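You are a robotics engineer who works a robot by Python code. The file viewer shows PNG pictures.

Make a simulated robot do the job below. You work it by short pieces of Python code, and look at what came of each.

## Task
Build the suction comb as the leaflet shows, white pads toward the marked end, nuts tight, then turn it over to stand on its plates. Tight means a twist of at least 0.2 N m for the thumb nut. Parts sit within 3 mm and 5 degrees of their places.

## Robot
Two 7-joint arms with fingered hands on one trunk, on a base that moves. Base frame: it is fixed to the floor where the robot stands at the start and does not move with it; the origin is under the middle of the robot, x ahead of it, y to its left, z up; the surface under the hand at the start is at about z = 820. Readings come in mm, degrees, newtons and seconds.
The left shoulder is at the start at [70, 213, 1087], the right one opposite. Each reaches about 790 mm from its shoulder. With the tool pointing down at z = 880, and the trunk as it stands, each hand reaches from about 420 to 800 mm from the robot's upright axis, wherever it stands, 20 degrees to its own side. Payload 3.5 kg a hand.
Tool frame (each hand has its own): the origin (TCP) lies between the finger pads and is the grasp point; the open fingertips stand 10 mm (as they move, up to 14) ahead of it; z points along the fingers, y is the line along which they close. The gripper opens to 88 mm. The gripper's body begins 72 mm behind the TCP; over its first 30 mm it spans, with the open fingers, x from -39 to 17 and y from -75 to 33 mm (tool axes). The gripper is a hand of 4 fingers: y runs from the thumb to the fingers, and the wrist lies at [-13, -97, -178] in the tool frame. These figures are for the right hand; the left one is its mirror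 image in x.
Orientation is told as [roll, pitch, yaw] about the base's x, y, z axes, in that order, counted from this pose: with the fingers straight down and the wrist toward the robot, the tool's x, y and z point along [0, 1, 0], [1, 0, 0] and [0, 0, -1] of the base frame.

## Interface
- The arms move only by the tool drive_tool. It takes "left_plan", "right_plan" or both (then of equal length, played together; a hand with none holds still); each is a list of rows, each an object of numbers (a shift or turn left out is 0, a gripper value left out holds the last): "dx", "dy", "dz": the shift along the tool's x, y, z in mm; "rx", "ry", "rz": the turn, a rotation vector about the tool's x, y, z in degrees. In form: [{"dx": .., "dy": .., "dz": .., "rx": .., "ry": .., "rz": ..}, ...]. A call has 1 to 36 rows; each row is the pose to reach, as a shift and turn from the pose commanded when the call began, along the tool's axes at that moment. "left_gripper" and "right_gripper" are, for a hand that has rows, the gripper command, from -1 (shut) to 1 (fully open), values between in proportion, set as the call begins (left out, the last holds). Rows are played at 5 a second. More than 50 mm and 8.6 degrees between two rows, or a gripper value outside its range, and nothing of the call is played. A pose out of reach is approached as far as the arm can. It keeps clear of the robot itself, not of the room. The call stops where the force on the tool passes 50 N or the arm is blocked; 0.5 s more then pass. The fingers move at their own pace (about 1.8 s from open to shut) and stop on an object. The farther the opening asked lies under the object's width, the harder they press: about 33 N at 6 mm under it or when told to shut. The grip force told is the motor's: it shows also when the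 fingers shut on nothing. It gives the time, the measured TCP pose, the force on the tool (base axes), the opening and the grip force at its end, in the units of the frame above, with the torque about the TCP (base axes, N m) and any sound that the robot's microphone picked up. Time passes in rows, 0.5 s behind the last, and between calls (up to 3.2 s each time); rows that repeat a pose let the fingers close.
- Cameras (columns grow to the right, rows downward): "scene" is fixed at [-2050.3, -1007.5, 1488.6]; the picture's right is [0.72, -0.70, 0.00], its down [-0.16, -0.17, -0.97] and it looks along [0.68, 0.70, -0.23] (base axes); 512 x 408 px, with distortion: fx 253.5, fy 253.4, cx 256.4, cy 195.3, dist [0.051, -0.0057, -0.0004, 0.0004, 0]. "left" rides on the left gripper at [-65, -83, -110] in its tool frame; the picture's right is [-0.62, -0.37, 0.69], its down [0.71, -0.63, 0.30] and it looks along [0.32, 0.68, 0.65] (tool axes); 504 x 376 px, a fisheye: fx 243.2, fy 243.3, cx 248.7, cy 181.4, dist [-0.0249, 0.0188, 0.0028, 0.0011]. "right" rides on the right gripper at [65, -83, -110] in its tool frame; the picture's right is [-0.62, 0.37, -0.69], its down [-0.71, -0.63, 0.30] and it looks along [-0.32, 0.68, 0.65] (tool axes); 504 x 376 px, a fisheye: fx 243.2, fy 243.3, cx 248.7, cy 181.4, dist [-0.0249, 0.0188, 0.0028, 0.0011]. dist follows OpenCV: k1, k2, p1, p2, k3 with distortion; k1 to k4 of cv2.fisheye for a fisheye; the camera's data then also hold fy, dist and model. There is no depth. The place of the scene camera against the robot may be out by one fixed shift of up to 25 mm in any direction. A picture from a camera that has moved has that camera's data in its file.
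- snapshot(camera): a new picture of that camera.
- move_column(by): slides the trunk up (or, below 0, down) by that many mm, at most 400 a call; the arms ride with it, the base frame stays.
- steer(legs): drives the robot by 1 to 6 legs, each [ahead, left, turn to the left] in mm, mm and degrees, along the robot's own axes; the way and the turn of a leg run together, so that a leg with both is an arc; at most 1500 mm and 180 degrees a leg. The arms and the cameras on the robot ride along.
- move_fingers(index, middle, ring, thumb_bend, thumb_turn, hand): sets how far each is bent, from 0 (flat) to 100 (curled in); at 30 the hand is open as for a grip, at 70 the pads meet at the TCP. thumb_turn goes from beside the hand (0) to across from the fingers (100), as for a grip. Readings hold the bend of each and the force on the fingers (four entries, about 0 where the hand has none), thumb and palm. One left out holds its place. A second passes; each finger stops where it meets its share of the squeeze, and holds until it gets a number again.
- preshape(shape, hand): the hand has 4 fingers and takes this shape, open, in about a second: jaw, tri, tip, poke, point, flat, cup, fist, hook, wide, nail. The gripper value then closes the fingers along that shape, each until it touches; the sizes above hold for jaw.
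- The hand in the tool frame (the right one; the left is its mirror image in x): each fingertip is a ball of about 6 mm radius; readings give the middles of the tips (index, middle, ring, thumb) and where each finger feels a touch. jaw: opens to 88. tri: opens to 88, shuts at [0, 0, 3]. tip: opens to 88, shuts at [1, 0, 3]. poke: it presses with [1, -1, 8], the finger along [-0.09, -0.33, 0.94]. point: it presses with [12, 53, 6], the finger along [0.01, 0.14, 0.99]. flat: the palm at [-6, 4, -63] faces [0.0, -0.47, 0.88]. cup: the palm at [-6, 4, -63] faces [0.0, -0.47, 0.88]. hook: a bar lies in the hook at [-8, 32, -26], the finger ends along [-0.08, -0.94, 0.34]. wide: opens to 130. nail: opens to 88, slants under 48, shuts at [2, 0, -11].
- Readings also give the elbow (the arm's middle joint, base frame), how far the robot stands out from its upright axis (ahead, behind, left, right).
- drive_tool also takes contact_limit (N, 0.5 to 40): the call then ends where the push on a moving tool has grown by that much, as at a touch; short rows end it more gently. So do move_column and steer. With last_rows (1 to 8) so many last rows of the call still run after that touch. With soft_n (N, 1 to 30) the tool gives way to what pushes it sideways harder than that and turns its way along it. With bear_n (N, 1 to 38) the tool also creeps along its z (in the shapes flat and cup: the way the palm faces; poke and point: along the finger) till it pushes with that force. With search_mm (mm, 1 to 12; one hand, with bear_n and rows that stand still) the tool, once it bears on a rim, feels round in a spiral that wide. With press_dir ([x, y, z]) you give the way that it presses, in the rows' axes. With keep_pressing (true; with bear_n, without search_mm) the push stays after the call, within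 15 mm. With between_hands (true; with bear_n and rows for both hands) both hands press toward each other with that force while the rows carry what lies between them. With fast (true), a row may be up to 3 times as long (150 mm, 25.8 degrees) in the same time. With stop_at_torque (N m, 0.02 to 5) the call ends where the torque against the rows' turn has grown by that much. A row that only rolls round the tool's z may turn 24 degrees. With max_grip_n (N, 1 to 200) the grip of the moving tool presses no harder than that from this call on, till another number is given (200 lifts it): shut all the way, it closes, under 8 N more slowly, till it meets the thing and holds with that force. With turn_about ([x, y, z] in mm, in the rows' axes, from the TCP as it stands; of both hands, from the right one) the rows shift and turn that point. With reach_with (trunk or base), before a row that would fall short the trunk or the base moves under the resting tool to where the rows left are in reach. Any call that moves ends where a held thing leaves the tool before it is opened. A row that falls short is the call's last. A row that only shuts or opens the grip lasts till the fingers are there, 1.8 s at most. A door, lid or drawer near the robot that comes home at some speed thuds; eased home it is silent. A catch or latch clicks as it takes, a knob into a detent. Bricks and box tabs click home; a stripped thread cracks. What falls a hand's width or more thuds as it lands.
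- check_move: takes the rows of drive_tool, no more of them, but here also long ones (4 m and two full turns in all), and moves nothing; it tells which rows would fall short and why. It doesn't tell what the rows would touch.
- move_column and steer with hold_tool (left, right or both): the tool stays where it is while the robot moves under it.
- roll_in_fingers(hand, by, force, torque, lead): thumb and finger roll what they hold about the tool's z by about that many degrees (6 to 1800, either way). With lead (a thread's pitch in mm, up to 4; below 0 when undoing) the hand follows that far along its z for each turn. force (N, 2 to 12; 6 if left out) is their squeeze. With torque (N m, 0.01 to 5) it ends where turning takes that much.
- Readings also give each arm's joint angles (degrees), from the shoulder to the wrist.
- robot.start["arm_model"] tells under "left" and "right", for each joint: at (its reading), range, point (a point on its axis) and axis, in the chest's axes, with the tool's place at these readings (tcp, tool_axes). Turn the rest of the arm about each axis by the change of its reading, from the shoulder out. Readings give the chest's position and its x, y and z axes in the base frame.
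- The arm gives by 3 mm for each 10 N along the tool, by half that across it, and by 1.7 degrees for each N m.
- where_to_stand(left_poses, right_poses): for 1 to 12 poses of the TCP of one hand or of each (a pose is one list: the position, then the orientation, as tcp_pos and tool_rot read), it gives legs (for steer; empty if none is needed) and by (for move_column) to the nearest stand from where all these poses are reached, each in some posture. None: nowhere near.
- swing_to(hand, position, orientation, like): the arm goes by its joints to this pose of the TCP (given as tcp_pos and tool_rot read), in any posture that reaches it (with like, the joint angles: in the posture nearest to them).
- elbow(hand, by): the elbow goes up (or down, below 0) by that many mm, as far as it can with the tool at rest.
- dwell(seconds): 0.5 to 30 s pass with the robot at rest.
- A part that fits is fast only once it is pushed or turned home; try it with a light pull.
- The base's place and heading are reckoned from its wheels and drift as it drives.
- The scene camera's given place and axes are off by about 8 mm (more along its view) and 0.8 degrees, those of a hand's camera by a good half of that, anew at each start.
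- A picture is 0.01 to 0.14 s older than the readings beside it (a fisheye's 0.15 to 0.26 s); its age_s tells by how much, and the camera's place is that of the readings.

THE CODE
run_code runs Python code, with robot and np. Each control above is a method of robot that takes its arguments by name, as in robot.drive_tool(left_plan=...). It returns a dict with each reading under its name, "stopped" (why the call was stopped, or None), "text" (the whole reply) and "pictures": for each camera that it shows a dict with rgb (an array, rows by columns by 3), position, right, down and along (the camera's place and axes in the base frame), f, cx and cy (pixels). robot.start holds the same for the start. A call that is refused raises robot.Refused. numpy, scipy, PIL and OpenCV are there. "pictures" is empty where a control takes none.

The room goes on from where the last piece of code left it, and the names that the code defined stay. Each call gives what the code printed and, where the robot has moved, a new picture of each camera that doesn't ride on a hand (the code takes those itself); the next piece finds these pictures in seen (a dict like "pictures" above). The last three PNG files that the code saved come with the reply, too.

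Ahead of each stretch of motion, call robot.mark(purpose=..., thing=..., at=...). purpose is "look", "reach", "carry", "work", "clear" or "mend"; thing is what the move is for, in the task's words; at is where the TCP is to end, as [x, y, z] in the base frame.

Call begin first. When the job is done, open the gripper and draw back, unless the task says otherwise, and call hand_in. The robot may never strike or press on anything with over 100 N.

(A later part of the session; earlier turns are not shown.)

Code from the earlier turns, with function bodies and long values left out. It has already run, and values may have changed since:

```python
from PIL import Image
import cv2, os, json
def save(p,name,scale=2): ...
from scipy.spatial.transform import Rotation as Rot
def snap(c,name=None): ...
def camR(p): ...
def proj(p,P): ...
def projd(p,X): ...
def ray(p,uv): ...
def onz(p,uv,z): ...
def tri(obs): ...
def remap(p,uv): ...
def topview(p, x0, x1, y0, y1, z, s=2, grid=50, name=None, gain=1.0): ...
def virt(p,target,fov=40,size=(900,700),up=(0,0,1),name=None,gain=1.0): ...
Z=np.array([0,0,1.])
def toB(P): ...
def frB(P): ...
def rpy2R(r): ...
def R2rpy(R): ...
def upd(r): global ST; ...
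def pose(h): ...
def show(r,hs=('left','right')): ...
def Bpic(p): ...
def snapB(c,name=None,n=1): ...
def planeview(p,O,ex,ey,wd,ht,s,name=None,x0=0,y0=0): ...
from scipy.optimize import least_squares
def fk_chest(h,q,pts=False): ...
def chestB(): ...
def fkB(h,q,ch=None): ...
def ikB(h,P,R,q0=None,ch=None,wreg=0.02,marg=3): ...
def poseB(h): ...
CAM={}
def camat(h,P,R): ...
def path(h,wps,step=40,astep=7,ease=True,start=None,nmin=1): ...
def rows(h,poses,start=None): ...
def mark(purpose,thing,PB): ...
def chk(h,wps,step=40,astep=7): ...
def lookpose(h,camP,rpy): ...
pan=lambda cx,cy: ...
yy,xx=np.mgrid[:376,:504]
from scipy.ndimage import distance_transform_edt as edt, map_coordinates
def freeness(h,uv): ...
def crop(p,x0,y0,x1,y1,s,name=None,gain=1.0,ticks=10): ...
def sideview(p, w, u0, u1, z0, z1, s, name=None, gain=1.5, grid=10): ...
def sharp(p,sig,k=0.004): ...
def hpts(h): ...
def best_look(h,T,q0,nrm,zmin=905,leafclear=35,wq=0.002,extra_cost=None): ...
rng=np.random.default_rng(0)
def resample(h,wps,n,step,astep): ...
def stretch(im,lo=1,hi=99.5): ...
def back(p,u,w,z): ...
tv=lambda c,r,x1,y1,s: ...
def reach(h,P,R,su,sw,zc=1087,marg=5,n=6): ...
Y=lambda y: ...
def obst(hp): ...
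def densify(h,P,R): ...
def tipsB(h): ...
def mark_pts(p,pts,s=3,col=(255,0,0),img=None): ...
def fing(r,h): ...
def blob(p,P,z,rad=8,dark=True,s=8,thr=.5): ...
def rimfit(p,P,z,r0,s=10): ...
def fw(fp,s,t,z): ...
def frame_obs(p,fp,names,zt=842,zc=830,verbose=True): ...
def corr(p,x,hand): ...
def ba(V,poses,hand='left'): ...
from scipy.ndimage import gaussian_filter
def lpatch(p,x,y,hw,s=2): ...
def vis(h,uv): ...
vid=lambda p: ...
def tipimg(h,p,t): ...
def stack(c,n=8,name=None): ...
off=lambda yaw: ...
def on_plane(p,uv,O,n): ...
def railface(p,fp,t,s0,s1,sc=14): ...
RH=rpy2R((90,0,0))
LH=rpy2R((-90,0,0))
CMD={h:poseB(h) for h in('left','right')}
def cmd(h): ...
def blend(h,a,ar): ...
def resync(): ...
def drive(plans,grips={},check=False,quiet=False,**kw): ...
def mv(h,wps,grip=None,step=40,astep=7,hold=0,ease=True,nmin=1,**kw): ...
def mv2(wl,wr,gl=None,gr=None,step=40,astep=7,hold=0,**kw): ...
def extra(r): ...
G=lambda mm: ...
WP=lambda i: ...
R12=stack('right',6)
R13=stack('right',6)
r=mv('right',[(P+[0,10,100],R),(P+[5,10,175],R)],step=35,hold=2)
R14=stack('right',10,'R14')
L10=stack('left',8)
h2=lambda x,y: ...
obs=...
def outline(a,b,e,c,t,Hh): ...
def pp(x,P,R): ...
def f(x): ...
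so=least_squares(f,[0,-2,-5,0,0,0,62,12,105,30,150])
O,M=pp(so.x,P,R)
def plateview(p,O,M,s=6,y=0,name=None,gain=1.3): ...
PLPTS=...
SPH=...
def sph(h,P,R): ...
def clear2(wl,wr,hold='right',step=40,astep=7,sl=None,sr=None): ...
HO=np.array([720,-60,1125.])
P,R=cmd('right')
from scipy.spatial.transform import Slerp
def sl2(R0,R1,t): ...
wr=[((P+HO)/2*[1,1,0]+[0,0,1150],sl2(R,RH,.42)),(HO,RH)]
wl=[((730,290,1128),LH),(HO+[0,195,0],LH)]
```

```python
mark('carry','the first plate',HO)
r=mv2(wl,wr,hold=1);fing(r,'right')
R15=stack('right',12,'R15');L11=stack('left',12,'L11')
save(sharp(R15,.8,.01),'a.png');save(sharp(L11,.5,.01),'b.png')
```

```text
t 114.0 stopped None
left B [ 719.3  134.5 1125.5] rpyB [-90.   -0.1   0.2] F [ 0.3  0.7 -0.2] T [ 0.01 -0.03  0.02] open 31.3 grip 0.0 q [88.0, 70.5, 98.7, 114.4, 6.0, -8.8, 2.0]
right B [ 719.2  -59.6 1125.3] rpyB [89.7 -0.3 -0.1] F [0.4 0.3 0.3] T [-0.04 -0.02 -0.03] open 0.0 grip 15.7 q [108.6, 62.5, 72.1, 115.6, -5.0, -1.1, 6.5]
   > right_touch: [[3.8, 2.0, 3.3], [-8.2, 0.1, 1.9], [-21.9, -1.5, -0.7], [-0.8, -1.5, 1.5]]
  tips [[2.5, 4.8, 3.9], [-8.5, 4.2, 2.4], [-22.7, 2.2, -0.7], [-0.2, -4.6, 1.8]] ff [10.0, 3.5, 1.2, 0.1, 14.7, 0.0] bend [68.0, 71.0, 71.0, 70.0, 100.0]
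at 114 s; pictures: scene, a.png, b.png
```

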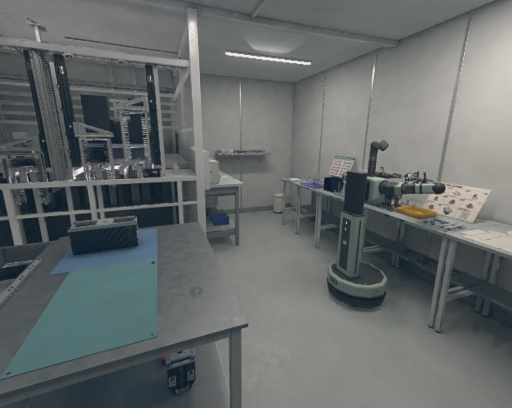

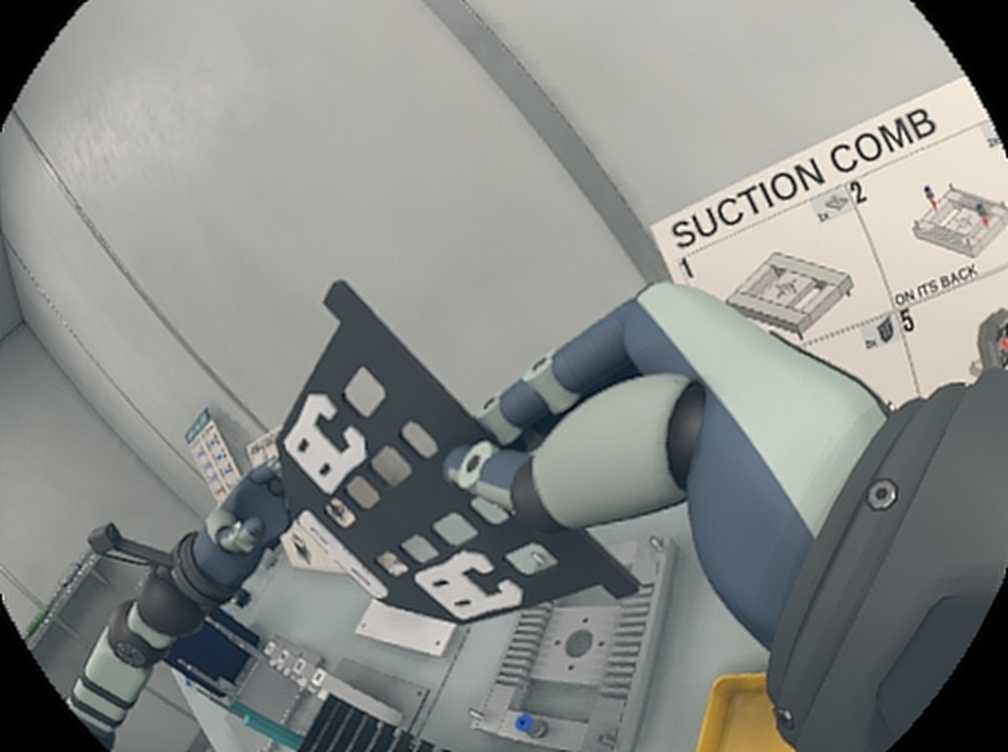

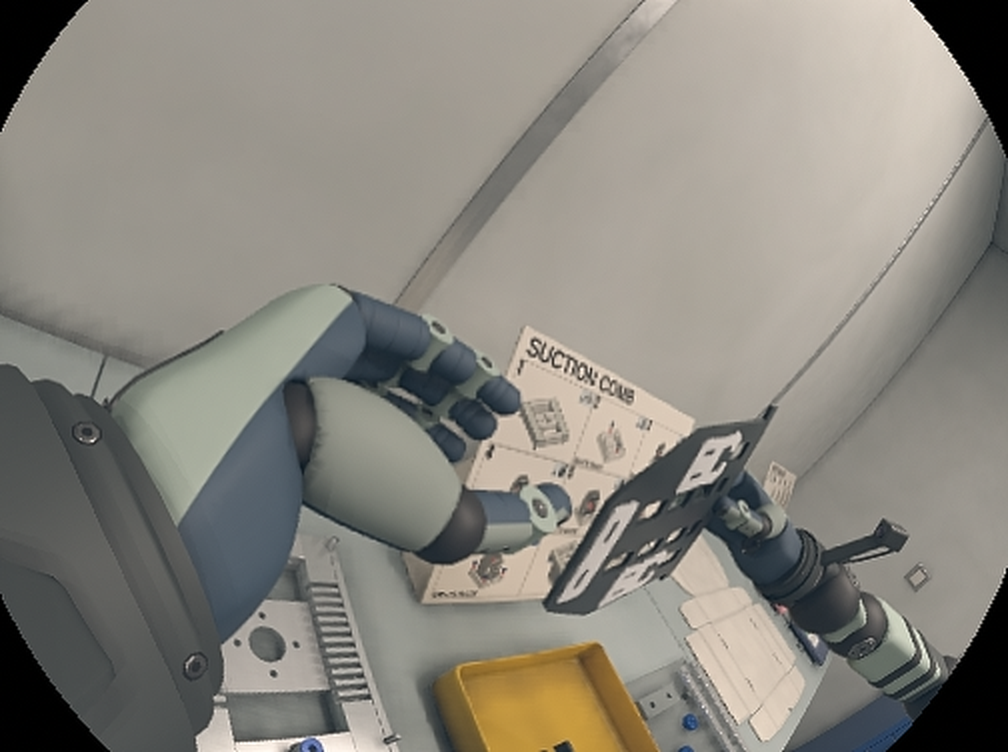

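```python
from scipy.ndimage import gaussian_filter1d as gf
# half model (x>0): (x0,z0,x1,z1,kind); outward normal lies to the right of the direction of travel in (x,z)
SEG=np.array([(2,0,69,0,0),(71.2,2,71.2,9.5,0),(69.5,11.5,64,11.5,0),(62,16,62,100,0),(60.5,106,34,149,0),(28,152,2,152,0),
 (54,45.5,58,52,1),(59,55,58.6,62,1),(58.6,84,59,96,1),(54,101,31,101,1),(26.3,96,26.7,84,1),(26.7,62,26.3,55,1),(27.3,52,31.3,45.5,1),(33,44.5,37.5,44.5,1),(47.5,44.5,52,44.5,1),(37,65,48,65,1),
 (2,128,25,128,1),(30.5,134,30.5,146,1)],float)
def samples(SEGs,d=2.5):
    X=[];N=[];K=[];I=[];T=[]
    for i,(x0,z0,x1,z1,k) in enumerate(SEGs):
        L=np.hypot(x1-x0,z1-z0);n=max(2,int(round(np.hypot(SEG[i,2]-SEG[i,0],SEG[i,3]-SEG[i,1])/d))+1);t=np.linspace(0,1,n);nr=np.array([z1-z0,-(x1-x0)])/L
        for m in(1,-1):
            X.append(np.stack([m*(x0+t*(x1-x0)),z0+t*(z1-z0)],1));N.append(np.tile([m*nr[0],nr[1]],(n,1)));K+=[k]*n;I+=[i]*n;T.append(t)
    return np.vstack(X),np.vstack(N),np.array(K),np.array(I),np.concatenate(T)
SX,SN,SK,SI,STt=samples(SEG)
occ={}
pr=np.array([(438,470),(448,443),(470,440),(500,436),(530,450),(555,395),(690,365),(1008,365),(1008,752),(770,752),(770,650),(700,590),(685,500),(572,538),(535,540),(510,522),(470,500)])
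for hh in('left','right'):
    m=np.zeros((376,504),np.uint8);q=pr.copy().astype(float)
    if hh=='left': q[:,0]=995.8-q[:,0]
    cv2.fillPoly(m,[(q/2).round().astype(np.int32)],1)
    q2=np.array([(465,405),(520,365),(640,280),(890,400),(690,400),(540,470),(480,450)],float)
    m2=m.copy()
    if hh=='left': q2[:,0]=995.8-q2[:,0]
    cv2.fillPoly(m2,[(q2/2).round().astype(np.int32)],1)
    m2[np.hypot(xx-250,yy-183)>258]=1;m2[:3]=1;m2[-3:]=1
    occ[hh]=cv2.dilate(m2,np.ones((5,5),np.uint8))
def isfree(hh,uv):
    u=np.round(uv).astype(int);ok=(u[...,0]>2)&(u[...,0]<501)&(u[...,1]>2)&(u[...,1]<373)
    return ok&(occ[hh][np.clip(u[...,1],0,375),np.clip(u[...,0],0,503)]==0)
def gray(p,hh):
    if 'g' not in p: p['g']=sharp(p,.65 if hh=='right' else .35,.02)['rgb'].astype(np.float32).mean(2)
    return p['g']
def samp(g,uv): 
    sh=uv.shape[:-1];u=uv.reshape(-1,2)
    return map_coordinates(g,[u[:,1],u[:,0]],order=1,mode='nearest').reshape(sh)
def find_edges(g,uv,nv,pol,rng_,thr=6):
    t=np.arange(-rng_-1.5,rng_+1.51,.2);I=samp(g,uv[:,None]+t[None,:,None]*nv[:,None])
    D=gf(I,2.5,axis=1,order=1)/.2;D=np.where(pol[:,None]==0,np.abs(D),D*pol[:,None])
    pk=(D[:,1:-1]>=D[:,:-2])&(D[:,1:-1]>D[:,2:])&(np.abs(t[1:-1])<=rng_)
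    S=np.where(pk,np.clip(D[:,1:-1],0,40)*np.exp(-.5*(t[1:-1]/(.8*rng_))**2),0);k=S.argmax(1)+1;i=np.arange(len(k))
    a,b,c=D[i,k-1],D[i,k],D[i,k+1];tt=t[k]+.1*(a-c)/np.minimum(a-2*b+c,-1e-6)
    return tt,(S.max(1)>0)&(b>thr),b
def plate_pts(p,O,M,X=None):
    X=SX if X is None else X
    cam=M.T@(p['position']-O);vs=((cam[[0,2]]-X)*SN).sum(1)>0
    y=np.where(SK==0,np.where(vs,3.,0.),np.where(vs,-.3,-1.));return np.stack([X[:,0],y,X[:,1]],1)
def plate_meas(hh,p,O,M,rng_,keep=None):
    Q=plate_pts(p,O,M);uv=proj(p,Q@M.T+O);tg=np.stack([-SN[:,1],0*SK,SN[:,0]],1);n3=np.stack([SN[:,0],0*SK,SN[:,1]],1)
    tv_=proj(p,(Q+.5*tg)@M.T+O)-uv;nv=np.stack([tv_[:,1],-tv_[:,0]],1);nv/=np.linalg.norm(nv,axis=1)[:,None]
    nv*=np.sign(((proj(p,(Q+.5*n3)@M.T+O)-uv)*nv).sum(1))[:,None]
    t,ok,b=find_edges(gray(p,hh),uv,nv,np.where(SK==0,1.,-1.),rng_);ok&=isfree(hh,uv)
    if keep is not None: ok&=keep
    return Q,uv+t[:,None]*nv,nv,ok
BR=np.array([(m*x,-1,z) for m in(1,-1) for x,z in[(x,z) for x in(29.5,55.5) for z in range(52,99,5)]+[(42.5,z) for z in range(69,99,4)]+[(x,z) for x in(35,50) for z in(48,70,75,97)]+[(x,z) for x in(3,10,18,26) for z in(132,148)]],float)
DK=np.array([(m*x,0,z) for m in(1,-1) for x,z in[(x,z) for x in range(8,69,6) for z in(3,9)]+[(x,z) for x in(29,55,59) for z in(15,25,35,40)]+[(4,z) for z in range(30,125,8)]+[(x,z) for x in(30,40,50) for z in(106,114)]+[(x,122) for x in(12,22,32,42)]+[(37,135),(42.5,60)]],float)
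def coarse(views,O0,M0,piv,sd,n=5000):
    mu=np.zeros(6);s=np.array(sd,float);Q=np.vstack([BR,DK])-piv;w=np.r_[np.ones(len(BR))/len(BR),-np.ones(len(DK))/len(DK)]
    for it in range(5):
        X=mu+rng.normal(size=(n if it==0 else n//4,6))*s;Ms=Rot.from_rotvec(np.radians(X[:,3:])).as_matrix()
        Pw=(np.einsum('nij,kj->nki',Ms,Q)+piv+X[:,None,:3])@M0.T+O0;sc=0
        for hh,p in views:
            g=np.clip(gaussian_filter(gray(p,hh),[1.5,1,.7,.5,.5][it]),50,190);uv=proj(p,Pw);I=samp(g,uv);sc=sc+np.where(isfree(hh,uv),I-115,0)@w
        sc-=.3*((X/sd)**2).sum(1);b=np.argsort(-sc)[:25];mu=X[b[:8]].mean(0);s=np.maximum(X[b].std(0),np.array(sd)*.05)
    Mr=Rot.from_rotvec(np.radians(mu[3:])).as_matrix();return O0+M0@(piv+mu[:3]-Mr@piv),M0@Mr,sc.max()/len(views)
def moved(O,M,x,piv=np.array([0,0,75.])):
    Mr=Rot.from_rotvec(np.radians(x[3:6])).as_matrix();return O+M@(piv+x[:3]-Mr@piv),M@Mr
def plate_fit(hh,p,O,M,rs=(3.5,2.5,1.5,1.2),keep=None):
    for rg_ in rs:
        Q,tg,nv,ok=plate_meas(hh,p,O,M,rg_,keep)
        def f(x):
            o,m=moved(O,M,x);return np.r_[((proj(p,Q[ok]@m.T+o)-tg[ok])*nv[ok]).sum(1)/.25,x/8]
        so=least_squares(f,np.zeros(6),loss='cauchy',f_scale=1.5);O,M=moved(O,M,so.x)
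    return O,M,(int(ok.sum()),round(float(np.median(np.abs(so.fun[:-6]))*.25),2))
def overlay(hh,p,O,M,s=5,extra_pts=None,pad=14):
    uv=proj(p,plate_pts(p,O,M)@M.T+O);al=uv if extra_pts is None else np.vstack([uv,proj(p,extra_pts)])
    x0,y0=np.maximum(al.min(0)-pad,0).astype(int);x1,y1=np.minimum(al.max(0)+pad,[503,375]).astype(int)
    im=crop(sharp(p,.7 if hh=='right' else .45,.015),x0,y0,x1,y1,s,gain=1.3,ticks=0)
    for k,a in enumerate(al): cv2.circle(im,(int(round((a[0]-x0)*s)),int(round((a[1]-y0)*s))),1,(255,0,0) if k<len(uv) else (0,255,0),-1)
    return im
def hcat(ims,name):
    Hh=max(i.shape[0] for i in ims);Image.fromarray(np.hstack([np.pad(i,((0,Hh-i.shape[0]),(0,4),(0,0))) for i in ims])).save(name)
def inhand(h_,O,M,tcp):
    P,R=tcp;return (R.T@(O-P)).round(1),np.degrees(Rot.from_matrix(R.T@M).as_rotvec()).round(1)
def right_hold(p):
    P,R=p['tcp'];O,M,sc=coarse([('right',p)],P+R@[-1,-2.5,-6],R,np.array([0,1.5,9.]),[2,1,2,5,7,4]);O,M,q=plate_fit('right',p,O,M);print('R fit',round(sc),q,inhand('right',O,M,p['tcp']));return O,M
O14,M14=right_hold(R14);O15,M15=right_hold(R15)
o,m,sc=coarse([('left',L11)],O15,M15,np.array([0,0,75.]),[2,3,2,1.5,1,1]);O11,M11,q=plate_fit('left',L11,o,m);print(sc,q,inhand('right',O11,M11,R15['tcp']))
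hcat([overlay('right',R15,O15,M15,4),overlay('left',L11,O11,M11,5)],'a.png')
```

```text
R fit 96 (250, 0.15) (array([-0.2, -3.7, -9. ]), array([ 2.7, -1.4,  5.1]))
R fit 109 (262, 0.14) (array([  2.2,  -0.1, -11.3]), array([  6.4, -13.8,  11.8]))
97.94044856803089 (279, 0.22) (array([  1.8,   1. , -11.3]), array([  6.8, -13.6,  12.2]))
at 114 s; pictures: a.png
```

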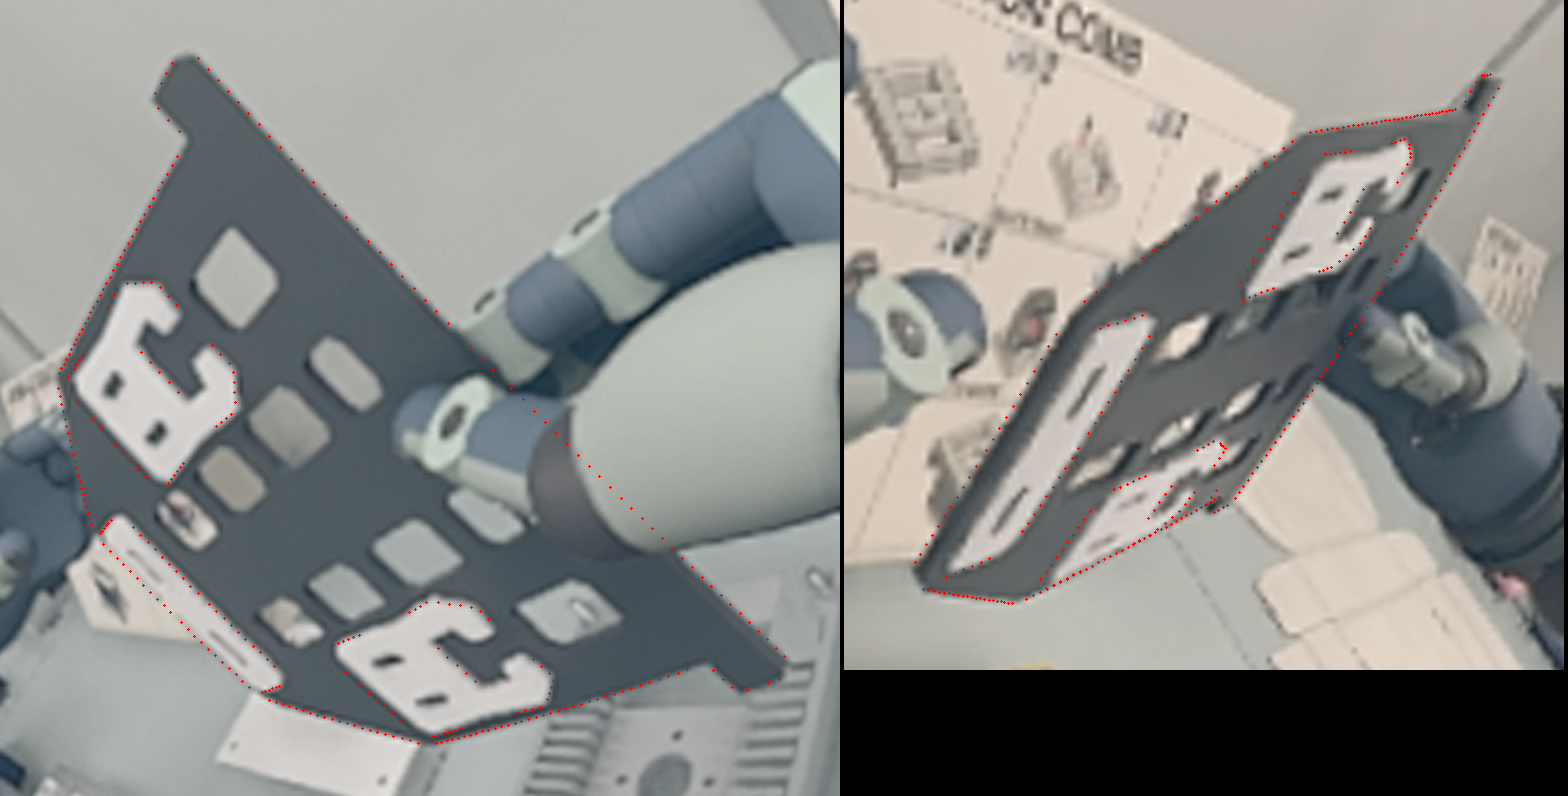

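```python
def refine_model(groups,iters=3):
    """groups: list of dict(O,M,views=[(hand,p)])"""
    global SEG,SX,SN,SK,SI,STt
    for it in range(iters):
        data=[];ns=len(SEG);k=0
        for gi,g_ in enumerate(groups):
            for vi,(hh,p) in enumerate(g_['views']):
                O,M=g_['pose'][vi];data.append((gi,vi,p,O,M)+plate_meas(hh,p,O,M,2.0 if it==0 else 1.3))
        n3=np.stack([SN[:,0],0*SK,SN[:,1]],1);axal=(np.abs(SEG[:,0]-SEG[:,2])<.01)|(np.abs(SEG[:,1]-SEG[:,3])<.01)
        def f(x):
            d=x[:2*ns].reshape(ns,2).copy();d[axal,1]=d[axal,0];off_=d[SI,0]*(1-STt)+d[SI,1]*STt;res=[x[:2*ns]/2,[d[0,0]/.01,d[1,0]/.3]];ps={}
            for j,(gi,vi,p,O,M,Q,tg,nv,ok) in enumerate(data):
                o,m=moved(O,M,x[2*ns+6*j:][:6]);res.append(((proj(p,(Q+off_[:,None]*n3)[ok]@m.T+o)-tg[ok])*nv[ok]).sum(1)/.25)
                if gi in ps: o0,m0=ps[gi];res.append(np.r_[(o-o0)/1.3,np.degrees(Rot.from_matrix(m@m0.T).as_rotvec())/.3])
                ps[gi]=(o,m)
            return np.concatenate(res)
        so=least_squares(f,np.zeros(2*ns+6*len(data)),loss='soft_l1');d=so.x[:2*ns].reshape(ns,2).copy();d[axal,1]=d[axal,0]
        for i in range(ns):
            nr=SN[np.argmax(SI==i)];SEG[i,:2]+=d[i,0]*nr;SEG[i,2:4]+=d[i,1]*nr
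        SX,SN,SK,SI,STt=samples(SEG)
        for j,(gi,vi,p,O,M,*_) in enumerate(data): groups[gi]['pose'][vi]=moved(O,M,so.x[2*ns+6*j:][:6])
        print(round(so.cost),np.abs(d).max().round(2))
    print(SEG.round(1).tolist())
SEG=np.vstack([SEG,(25,149.5,2,149.5,1)]);SEG[5]=(28,153,2,153,0);SX,SN,SK,SI,STt=samples(SEG)
GR=[dict(views=[('right',R14)],pose=[(O14,M14)]),dict(views=[('right',R15),('left',L11)],pose=[(O15,M15),(O11,M11)])]
refine_model(GR)
print(inhand('right',*GR[0]['pose'][0],R14['tcp']),inhand('right',*GR[1]['pose'][0],R15['tcp']),inhand('right',*GR[1]['pose'][1],R15['tcp']))
ims=[]
for p in(R12,R13):
    P,R=p['tcp'];keep=(SX[:,1]<13)&(SK==0)
    O,M,q=plate_fit('right',p,np.array([562.8,235.5,975.3]),Y(90),keep=keep);print(q,O.round(1),inhand('right',O,M,p['tcp']));ims.append(overlay('right',p,O,M,3))
hcat(ims,'a.png')
hcat([plateview(sharp(R15,.8,.006),*GR[1]['pose'][0],4),plateview(sharp(L11,.5,.006),*GR[1]['pose'][1],4)],'b.png')
```

```text
358 3.94
372 0.28
377 0.17
[[2.0, 0.0, 69.0, 0.0, 0.0], [71.5, 2.0, 71.5, 9.5, 0.0], [69.5, 11.3, 64.0, 11.3, 0.0], [62.1, 16.0, 62.1, 100.0, 0.0], [59.8, 105.5, 34.4, 149.2, 0.0], [28.0, 151.1, 2.0, 151.1, 0.0], [53.8, 45.6, 58.1, 52.0, 1.0], [58.0, 54.9, 57.4, 61.9, 1.0], [57.6, 84.0, 57.1, 96.0, 1.0], [54.0, 96.9, 31.0, 96.9, 1.0], [26.6, 96.0, 26.2, 84.0, 1.0], [26.4, 62.0, 25.9, 55.0, 1.0], [26.1, 51.3, 30.8, 45.2, 1.0], [33.0, 45.0, 37.5, 45.0, 1.0], [47.5, 44.8, 52.0, 44.8, 1.0], [37.0, 64.5, 48.0, 64.5, 1.0], [2.0, 127.4, 25.0, 127.4, 1.0], [30.2, 134.0, 30.2, 146.0, 1.0], [25.0, 145.9, 2.0, 145.9, 1.0]]
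(array([-0.4, -3.6, -8.9]), array([ 2.9, -1.3,  5. ])) (array([  2.1,  -0. , -11.2]), array([  6.6, -13.7,  11.8])) (array([  1.5,   0.7, -10.7]), array([  6.8, -13.4,  12.3]))
(43, 0.07) [563.4 235.3 976.8] (array([-2.8, -2.6, -2.5]), array([-0.5,  0.9, -0.8]))
(40, 0.09) [562.6 232.8 979.5] (array([ -0.3,  -5. , -10.2]), array([-1.8,  1.3, -0.9]))
at 114 s; pictures: a.png, b.png
```

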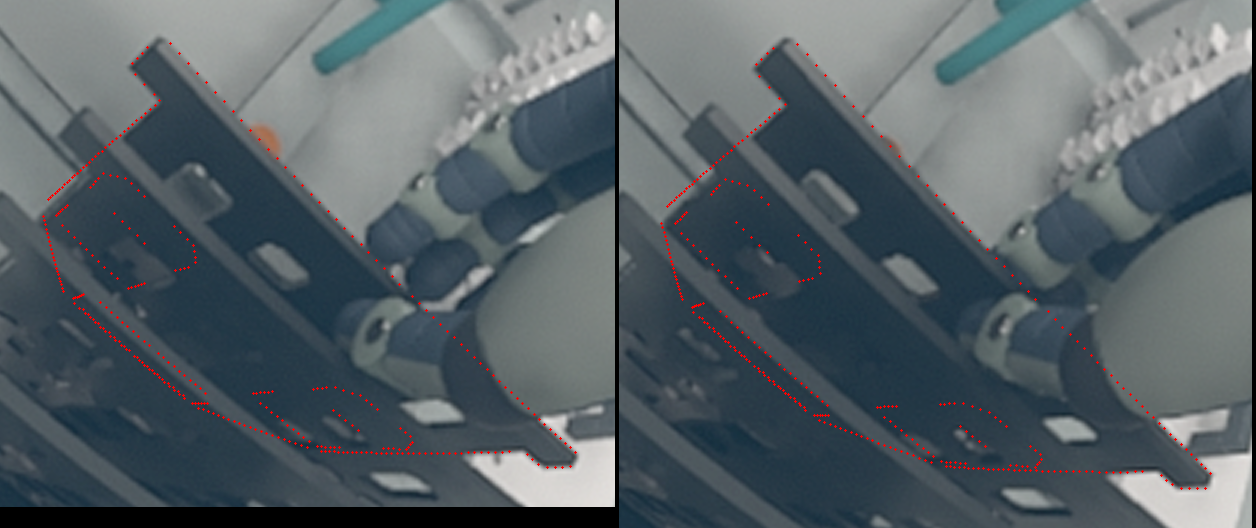

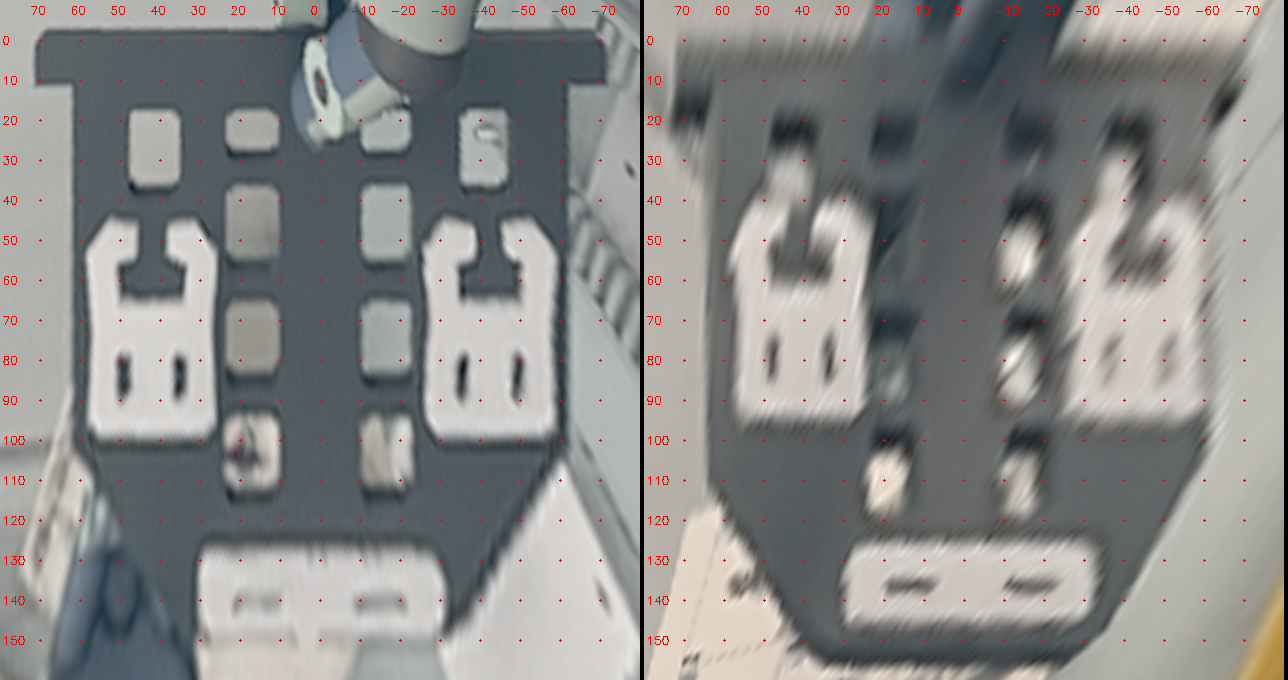

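```python
PH=151.1
FL=np.diag([-1.,1,-1])
def tip_grasp(O,M,d=4.5,pre=(0,0,0)):
    Rg=M@FL@Rot.from_rotvec(np.radians(pre)).as_matrix();return O+M@np.array([0,1.2,PH-d])-Rg@np.array([0,0,3.3]),Rg
O,M=GR[1]['pose'][1]
Pg,Rg=tip_grasp(O,M);print(Pg,R2rpy(Rg))
mark('reach','the first plate',Pg)
r=upd(robot.preshape(shape='tri',hand='left'));fing(r,'left')
r=mv('left',[(Pg-Rg[:,2]*18,Rg)],grip=G(16),step=15,astep=4,hold=1);fing(r,'left')
L12=stack('left',6);R16=stack('right',6)
O16,M16=right_hold(R16)
o,m,sc=coarse([('left',L12)],O,M,np.array([0,0,75.]),[2,3,2,1.5,1,1]);O,M,q=plate_fit('left',L12,o,m);print(sc,q,inhand('right',O,M,R16['tcp']))
Pg,Rg=tip_grasp(O,M);P,R=L12['tcp'];print(R.T@(Pg-P),np.degrees(Rot.from_matrix(R.T@Rg).as_rotvec()))
hcat([overlay('left',L12,O,M,5,pad=40)],'a.png')
```

```text
[ 700.31989967   74.50426972 1093.12717479] [-103.21872755   12.64427555    5.18658587]
  tips [[-7.0, 48.8, 1.9], [7.3, 48.9, 3.5], [21.1, -6.2, -44.7], [-0.3, -48.7, 2.0]] ff [0.1, 0.0, 0.0, 0.0, 0.0, 0.1] bend [31.0, 30.0, 93.0, 35.0, 98.0]
t 117.1 stopped None
left B [ 697.8   92.1 1088.7] rpyB [-103.1   12.4    5.2] F [1.4 0.1 0.5] T [-0.01 -0.   -0.01] open 13.9 grip 0.0 q [78.9, 68.1, 95.0, 127.3, -6.3, 12.9, 10.3]
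   > right_touch: [[5.4, 2.1, 4.4], [-7.5, 0.4, 1.5], [-23.0, -2.0, -1.1], [-0.1, -1.8, 2.3]]
  tips [[-6.8, 11.9, 3.2], [7.3, 11.9, 3.0], [21.7, -5.6, -47.5], [-1.1, -10.5, 2.9]] ff [0.1, 0.1, 0.0, 0.0, 0.0, 0.0] bend [65.0, 65.0, 95.0, 65.0, 100.0]
R fit 107 (303, 0.14) (array([  2.9,  -1. , -10.7]), array([  4.3, -13.1,   8.5]))
100.37043049222287 (294, 0.17) (array([ 2.2, -0.1, -9.9]), array([  4.5, -13. ,   8.8]))
[-2.53537271  5.8687351  18.10009345] [2.54489733 0.40318198 2.959099  ]
at 117 s; pictures: scene, a.png
```

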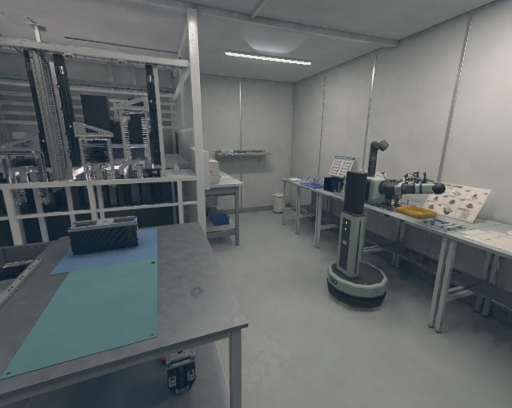

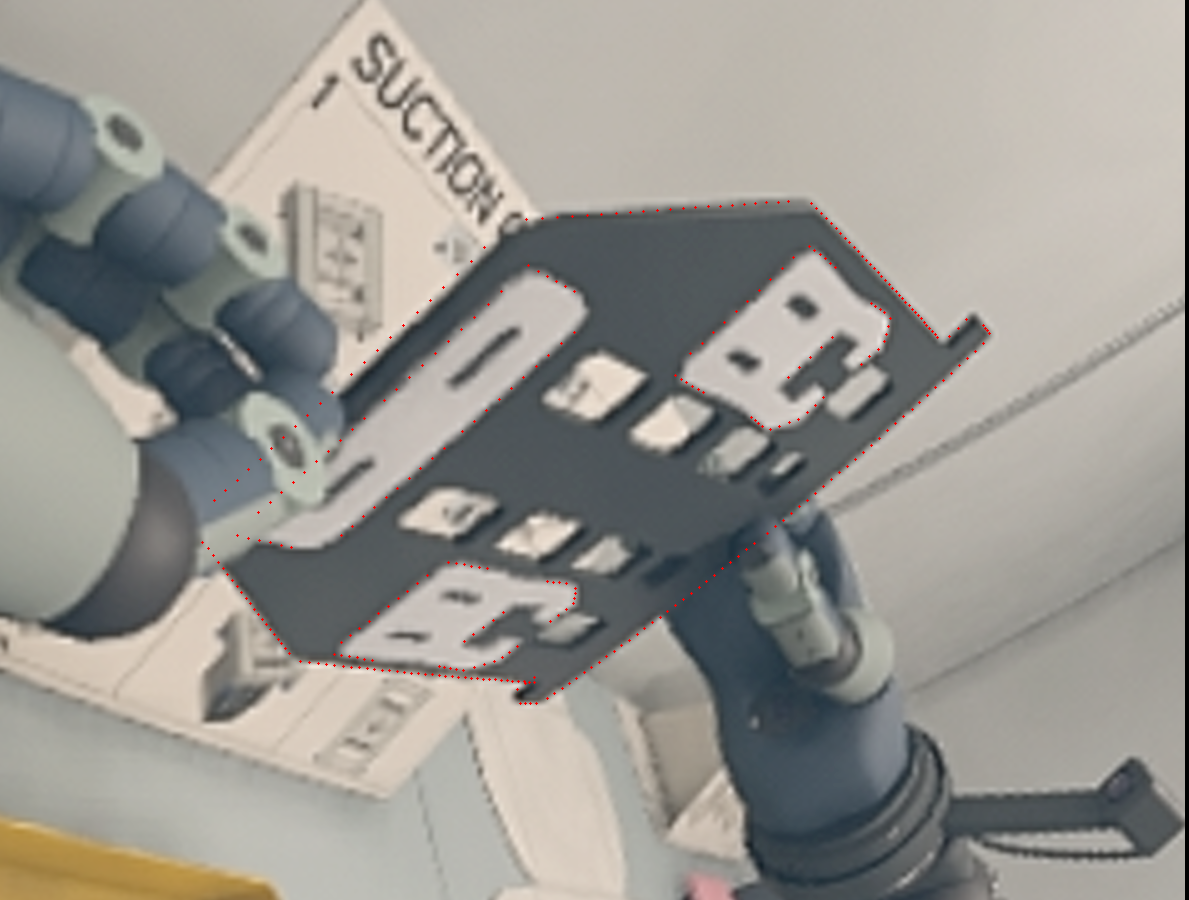

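```python
def rel(h,p,Pg,Rg):
    """the target as seen in picture p, carried over to the commanded pose"""
    P,R=truetcp(h,p);Pc,Rc=cmd(h);return Pc+Rc@(R.T@(Pg-P)),Rc@R.T@Rg
NOM={'left':np.array([-65.7,-82.1,-110.1]),'right':np.array([65.,-81.1,-110.8])}
def truetcp(h,p):
    q=p['raw'];Rt=camR(q)@CAM[h][1].T;return q['position']-Rt@NOM[h],Rt
def left_hold(p,guess=None,sd=(2,1,2,5,7,4),show_=True):
    P,R=truetcp('left',p)
    if guess is None: M0=R@FL;O0=P+R@[0,-1.2,PH-1.5]
    else: O0,M0=P+R@guess[0],R@guess[1]
    O,M,sc=coarse([('left',p)],O0,M0,np.array([0,1.5,PH-5]),sd);O,M,q=plate_fit('left',p,O,M)
    tip=R.T@(O+M@[0,1.5,PH]-P)
    if show_:print('L fit',round(sc),q,'tip edge in hand',tip.round(1),'turn',np.degrees(Rot.from_matrix(R.T@M@FL).as_rotvec()).round(1))
    return O,M
Pt,Rt=rel('left',L12,Pg,Rg)
mark('reach','the first plate',Pt)
r=mv('left',[(Pt-Rt[:,2]*11,Rt),(Pt,Rt)],grip=G(17),step=7,astep=3,hold=1);fing(r,'left')
L13=stack('left',4);left_hold(L13)
r=mv('left',[cmd('left')],grip=-1,hold=2,max_grip_n=22);fing(r,'left');print(r['right_wrist_force'])
L14=stack('left',4);O,M=left_hold(L14);hcat([overlay('left',L14,O,M,4,pad=30)],'a.png')
```

```text
t 118.7 stopped None
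left B [ 706.7   77.1 1095. ] rpyB [-102.8    9.     3.2] F [-0.2 -0.2  1.2] T [ 0.02 -0.03  0.  ] open 18.8 grip 0.0 q [79.4, 64.2, 94.7, 123.6, -7.6, 10.7, 7.3]
   > right_touch: [[6.7, 0.5, 4.2], [-7.7, 0.0, 2.6], [-23.2, -0.8, -0.4], [0.6, -2.6, 2.2]]
  tips [[-6.7, 14.6, 3.2], [7.0, 13.8, 2.9], [20.5, -5.8, -46.2], [0.6, -14.9, 1.9]] ff [0.0, 0.1, 0.0, 0.0, 0.0, 0.0] bend [62.0, 63.0, 95.0, 61.0, 100.0]
L fit 86 (258, 0.14) tip edge in hand [-6.5  4.9 -0.1] turn [2.2 2.  6. ]
t 120.4 stopped None
left B [ 707.    77.1 1094.8] rpyB [-102.8    9.     3.4] F [ 1.2 -1.3  0. ] T [-0.03  0.03  0.01] open 0.0 grip 22.3 q [79.4, 64.2, 94.7, 123.6, -7.6, 10.8, 7.2]
   > left_touch: [[-6.5, -0.5, 2.5], [7.8, 0.3, 2.3], -, [-0.5, -5.1, 2.2]]
   > right_mean force: [-0.13, -0.07, -0.66]
   > right_touch: [[3.1, 0.8, 3.0], [-7.8, 0.1, 2.1], [-21.4, -1.7, -0.9], [-1.1, -2.0, 1.9]]
  tips [[-6.9, 3.0, 3.4], [8.1, 3.6, 3.8], [20.7, -5.8, -50.9], [0.4, -6.7, 1.9]] ff [11.0, 8.8, 0.0, 0.0, 19.6, 0.0] bend [71.0, 71.0, 98.0, 68.0, 100.0]
[-0.1, -0.6, -1.0]
L fit 96 (275, 0.16) tip edge in hand [ 5.4 -2.  -0.9] turn [-0.9 -1.9 -1.2]
at 120 s; pictures: scene, a.png
```

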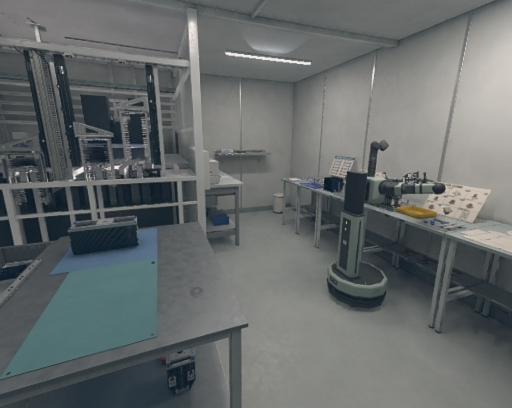

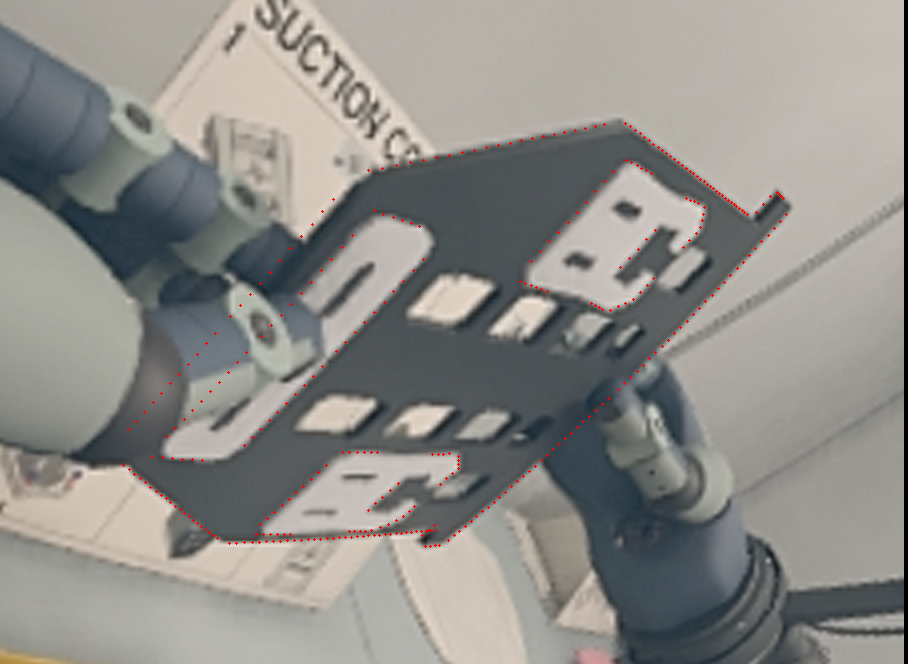

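```python
FP=np.array([771.8,107.5,1.5]);ZT=842.3;PIT=9.53
SK_=lambda k:(5.5-k)*PIT     # k=0 is the far slot
def Rf(fp=None): return Y((FP if fp is None else fp)[2])
RW=(np.array([600,-75,1090.]),Y(90))
def swing_paths(k,ush=705,hgt=30):
    Pl,Rl=cmd('left');Pr,Rr=cmd('right');end=fw(FP,SK_(k)-(8 if k else 0),0,ZT+hgt+PH-1.5)
    wl=[((ush,Pl[1]+12,max(Pl[2],1095)),sl2(Rl,Rf(),.35)),((max(ush,(ush+end[0])/2-10),105,1065),sl2(Rl,Rf(),.8)),(end,Rf())]
    wr=[(Pr-Rr[:,2]*35+[0,0,5],Rr),((670,-110,1125),sl2(Rr,RW[1],.45)),RW]
    return wl,wr
def release_swing(k,**kw):
    wl,wr=swing_paths(k,**kw);n=max(len(path(h,w,40,7.5,start=CMD[h])) for h,w in(('left',wl),('right',wr)))
    pl=[cmd('left')]*3+path('left',wl,40,7.5,True,CMD['left'],n-1);pr_=[cmd('right')]*2+path('right',wr,40,7.5,True,CMD['right'],n)
    m=max(len(pl),len(pr_))+1;pl+=[pl[-1]]*(m-len(pl));pr_+=[pr_[-1]]*(m-len(pr_))
    return {'left':pl,'right':pr_}
pl=release_swing(0);print(len(pl['left']));drive(pl,check=True)
print(np.array([[round((np.linalg.norm(((PLPTS*[1,1,-1]+[0,0,150])@a[1].T+a[0])[:,None]-sph('right',*b)[0][None],axis=2)-SPH[:,3][None]).min()),round(((PLPTS*[1,1,-1]+[0,0,150])@a[1].T+a[0])[:,2].min())] for a,b in zip(pl['left'],pl['right'])]).T)
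mark('carry','the first plate',pl['left'][-1][0])
r=drive(pl,{'right':G(16)});fing(r,'left')
L15=stack('left',8,'L15');O,M=left_hold(L15,sd=(3,1,2,6,10,5));save(sharp(L15,.5,.01),'b.png');hcat([overlay('left',L15,O,M,5,pad=30)],'a.png')
```

```text
22
every row is in reach
[[  40   40   47   58   44   29   17   13   22   41   65   86  104  119  128  139  157  185  214  233  241  241]
 [1045 1045 1045 1042 1033 1017 1001  987  974  959  945  933  922  914  907  902  896  886  878  874  872  872]]
t 126.3 stopped None
left B [ 825.4  108.6 1023.8] rpyB [ 0.  -0.1  1.6] F [ 0.1 -0.4  0.4] T [ 0.    0.02 -0.02] open 0.0 grip 21.9 q [121.8, 13.7, 69.9, 68.6, 69.1, -2.1, -32.1]
right B [ 598.8  -75.4 1092.1] rpyB [ 0.1  0.2 90. ] F [0.5 1.2 0.7] T [-0.01 -0.02  0.  ] open 15.7 grip 0.0 q [152.1, 37.6, 50.4, 107.2, 26.1, -53.6, -80.6]
   > left_touch: [[-5.5, 0.4, 3.8], [6.3, -0.3, 2.2], -, [1.6, -3.7, 1.9]]
  tips [[-5.2, 3.6, 3.1], [8.1, 3.6, 3.8], [20.6, -2.5, -54.5], [1.6, -7.0, 1.8]] ff [9.7, 9.3, 0.0, 0.0, 18.8, 0.0] bend [71.0, 71.0, 100.0, 68.0, 100.0]
L fit 73 (276, 0.13) tip edge in hand [ 4.9 -1.9 -0.6] turn [ 1.7 -0.6 -1.8]
at 126 s; pictures: scene, b.png, a.png
```

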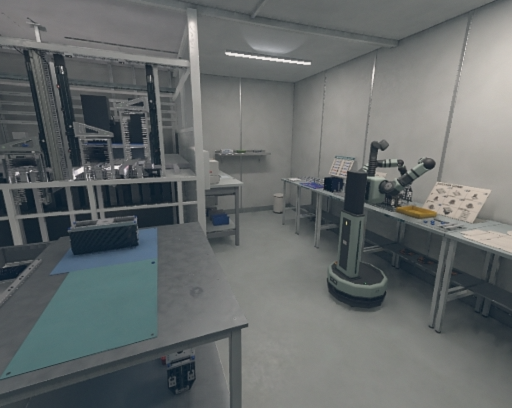

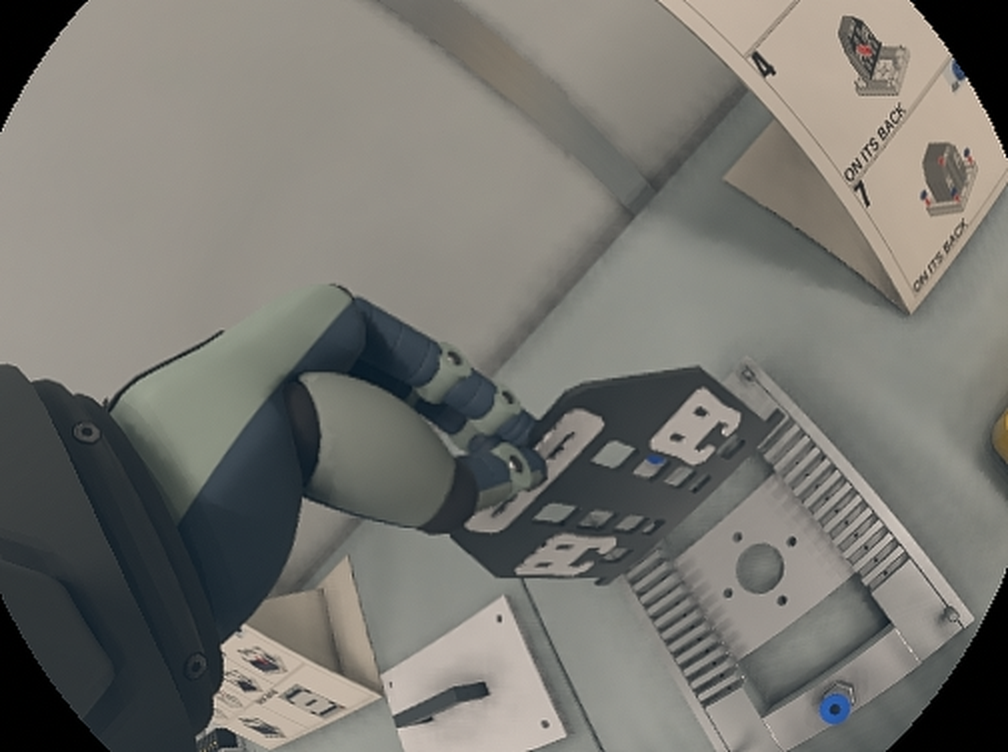

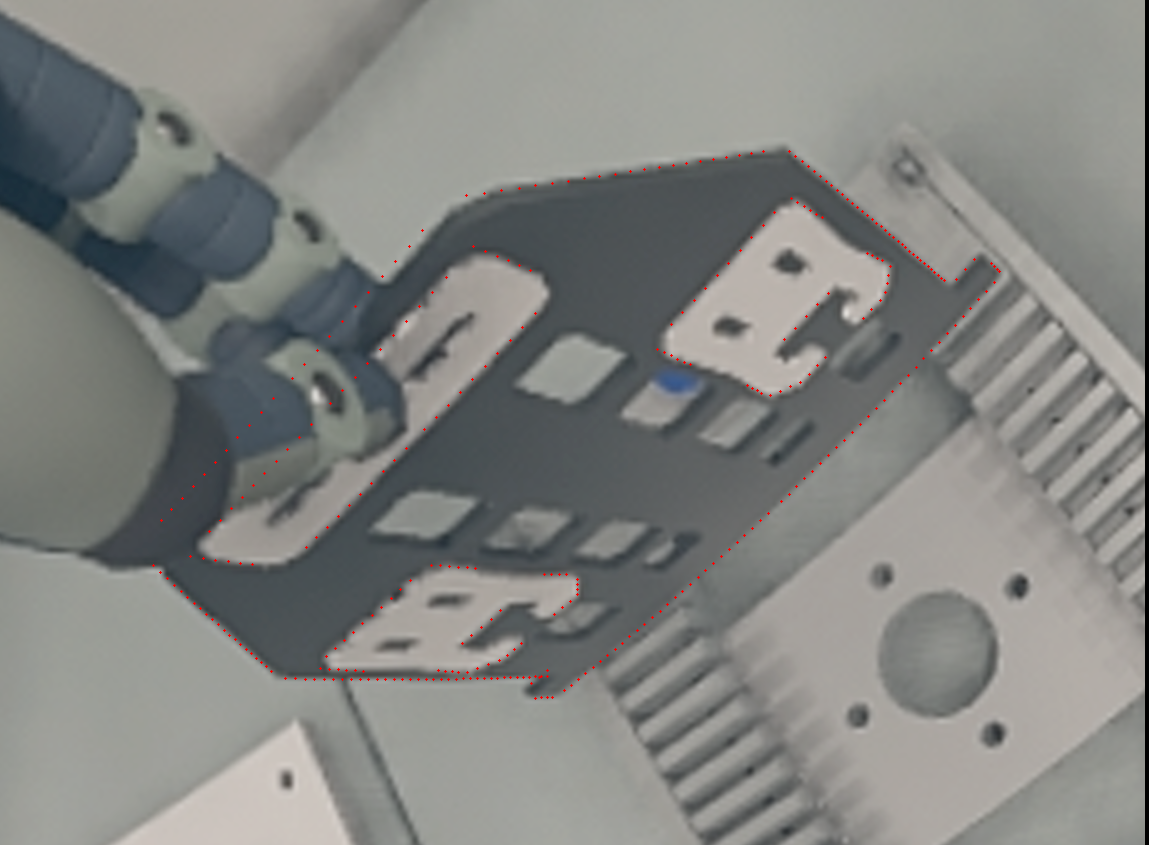

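```python
FE=[]  # s,t,dz, ns,nt (normal toward the brighter side), pol, tag
for k in range(12):
    for m in(1,-1):
        for t in(49,54,59,64,69):
            FE.append((SK_(k)+2.7,m*t,0,1,0,1,k));FE.append((SK_(k)-2.7,m*t,0,-1,0,1,k))
for k in range(11):
    for m in(1,-1): FE.append((SK_(k)-PIT/2,m*45.3,0,0,m,1,k+1))
for s in(-60,-64,-68,-72,-76):
    for m in(1,-1): FE.append((s,m*45.3,0,0,m,0,20))
for t in range(-40,41,5): FE.append((-79,t,0,-1,0,1,21))
for a in np.linspace(0,2*np.pi,24,endpoint=False): FE.append((15.6*np.cos(a),15.6*np.sin(a),-11.7,np.cos(a),np.sin(a),1,22))
for s in range(-100,60,8): FE.append((s,-80.3,0,0,1,0,23))
FE=np.array(FE,float)
def fpts(x,FEs):
    a=np.radians(x[2]);c,s_=np.cos(a),np.sin(a);P=fw(x,FEs[:,0],FEs[:,1],x[3]+FEs[:,2])
    return P,np.stack([c*FEs[:,3]-s_*FEs[:,4],s_*FEs[:,3]+c*FEs[:,4],0*FEs[:,0]],1)
def frame_fit(hh,p,k=0,plate=None,x0=None,rs=(2.2,1.6,1.2),verbose=True):
    x=np.r_[FP,ZT] if x0 is None else np.array(x0);xp=x.copy();g=gray(p,hh)
    P,N=fpts(x,FE);uv=proj(p,P);vis_=isfree(hh,uv)&((FE[:,0]<SK_(k)-1)|((FE[:,6]==23)))
    if plate is not None:
        O,M=plate;m=np.zeros((376,504),np.uint8);hull=np.vstack([proj(p,(PLPTS+[0,y,0])@M.T+O) for y in(0,3)])
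        cv2.fillConvexPoly(m,cv2.convexHull(hull.round().astype(np.int32)),1);m=cv2.dilate(m,np.ones((5,5),np.uint8));u=np.clip(uv.round().astype(int),0,[503,375]);vis_&=m[u[:,1],u[:,0]]==0
    E=FE[vis_]
    # coarse shift
    best=(-1e9,None);P,N=fpts(x,E);pol=E[:,5]!=0
    for du in np.arange(-4,4.1,.5):
        for dw in np.arange(-4,4.1,1.):
            Q=P+[du,dw,0];d=samp(g,proj(p,Q+N*1.))-samp(g,proj(p,Q-N*1.));sc=np.clip(np.where(pol,d,np.abs(d)),-30,30).sum()-6*(du*du+dw*dw)
            if sc>best[0]:best=(sc,(du,dw))
    x[:2]+=best[1]
    for rg_ in rs:
        P,N=fpts(x,E);uv=proj(p,P);T_=np.cross(Z,N);tv_=proj(p,P+.5*T_)-uv;nv=np.stack([tv_[:,1],-tv_[:,0]],1);nv/=np.linalg.norm(nv,axis=1)[:,None];nv*=np.sign(((proj(p,P+.5*N)-uv)*nv).sum(1))[:,None]
        t,ok,b=find_edges(g,uv,nv,E[:,5],rg_,4);tg=uv+t[:,None]*nv
        f=lambda y:np.r_[((proj(p,fpts(y,E[ok])[0])-tg[ok])*nv[ok]).sum(1)/.3,(y-xp)/[3,3,.5,1.]]
        so=least_squares(f,x,loss='cauchy',f_scale=1.5);x=so.x
    if verbose: print('frame',x.round(2),int(ok.sum()),round(float(np.median(np.abs(so.fun[:-4]))*.3),2))
    return x,fpts(x,E[ok])[0]
def in_frame(x,P):
    a=np.radians(x[2]);d=np.asarray(P)-[x[0],x[1],x[3]];return np.stack([d[...,0]*np.cos(a)+d[...,1]*np.sin(a),-d[...,0]*np.sin(a)+d[...,1]*np.cos(a),d[...,2]],-1)
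def report(k,x,O,M):
    e=in_frame(x,np.array([[60,1.5,0],[-60,1.5,0],[0,1.5,PH]])@M.T+O)
    print(f'slot {k}: ds right/left {e[0,0]-SK_(k):.2f} {e[1,0]-SK_(k):.2f}  dt {(e[0,1]+e[1,1])/2:.2f}  h {e[0,2]:.2f} {e[1,2]:.2f}  lean {np.degrees((e[2,0]-e[:2,0].mean())/PH):.2f}');return e
def look(k,n=6,guess=None,sd=(3,1,2,5,7,4),name=None):
    p=stack('left',n);O,M=left_hold(p,guess,sd);x,pts=frame_fit('left',p,k,(O,M));e=report(k,x,O,M)
    if name: hcat([overlay('left',p,O,M,4,pts,8)],name)
    P,R=truetcp('left',p);return dict(p=p,O=O,M=M,x=x,e=e,g=(R.T@(O-P),R.T@M))
x,pts=frame_fit('left',L15,0,(O,M));report(0,x,O,M);hcat([overlay('left',L15,O,M,4,pts,8)],'a.png')
P,R=truetcp('left',L15);V=dict(p=L15,O=O,M=M,x=x,g=(R.T@(O-P),R.T@M))
```

```text
frame [770.19 108.04   1.57 842.29] 315 0.17
slot 0: ds right/left -3.09 -7.11  dt 1.00  h 30.34 28.79  lean 1.66
at 126 s; pictures: a.png
```

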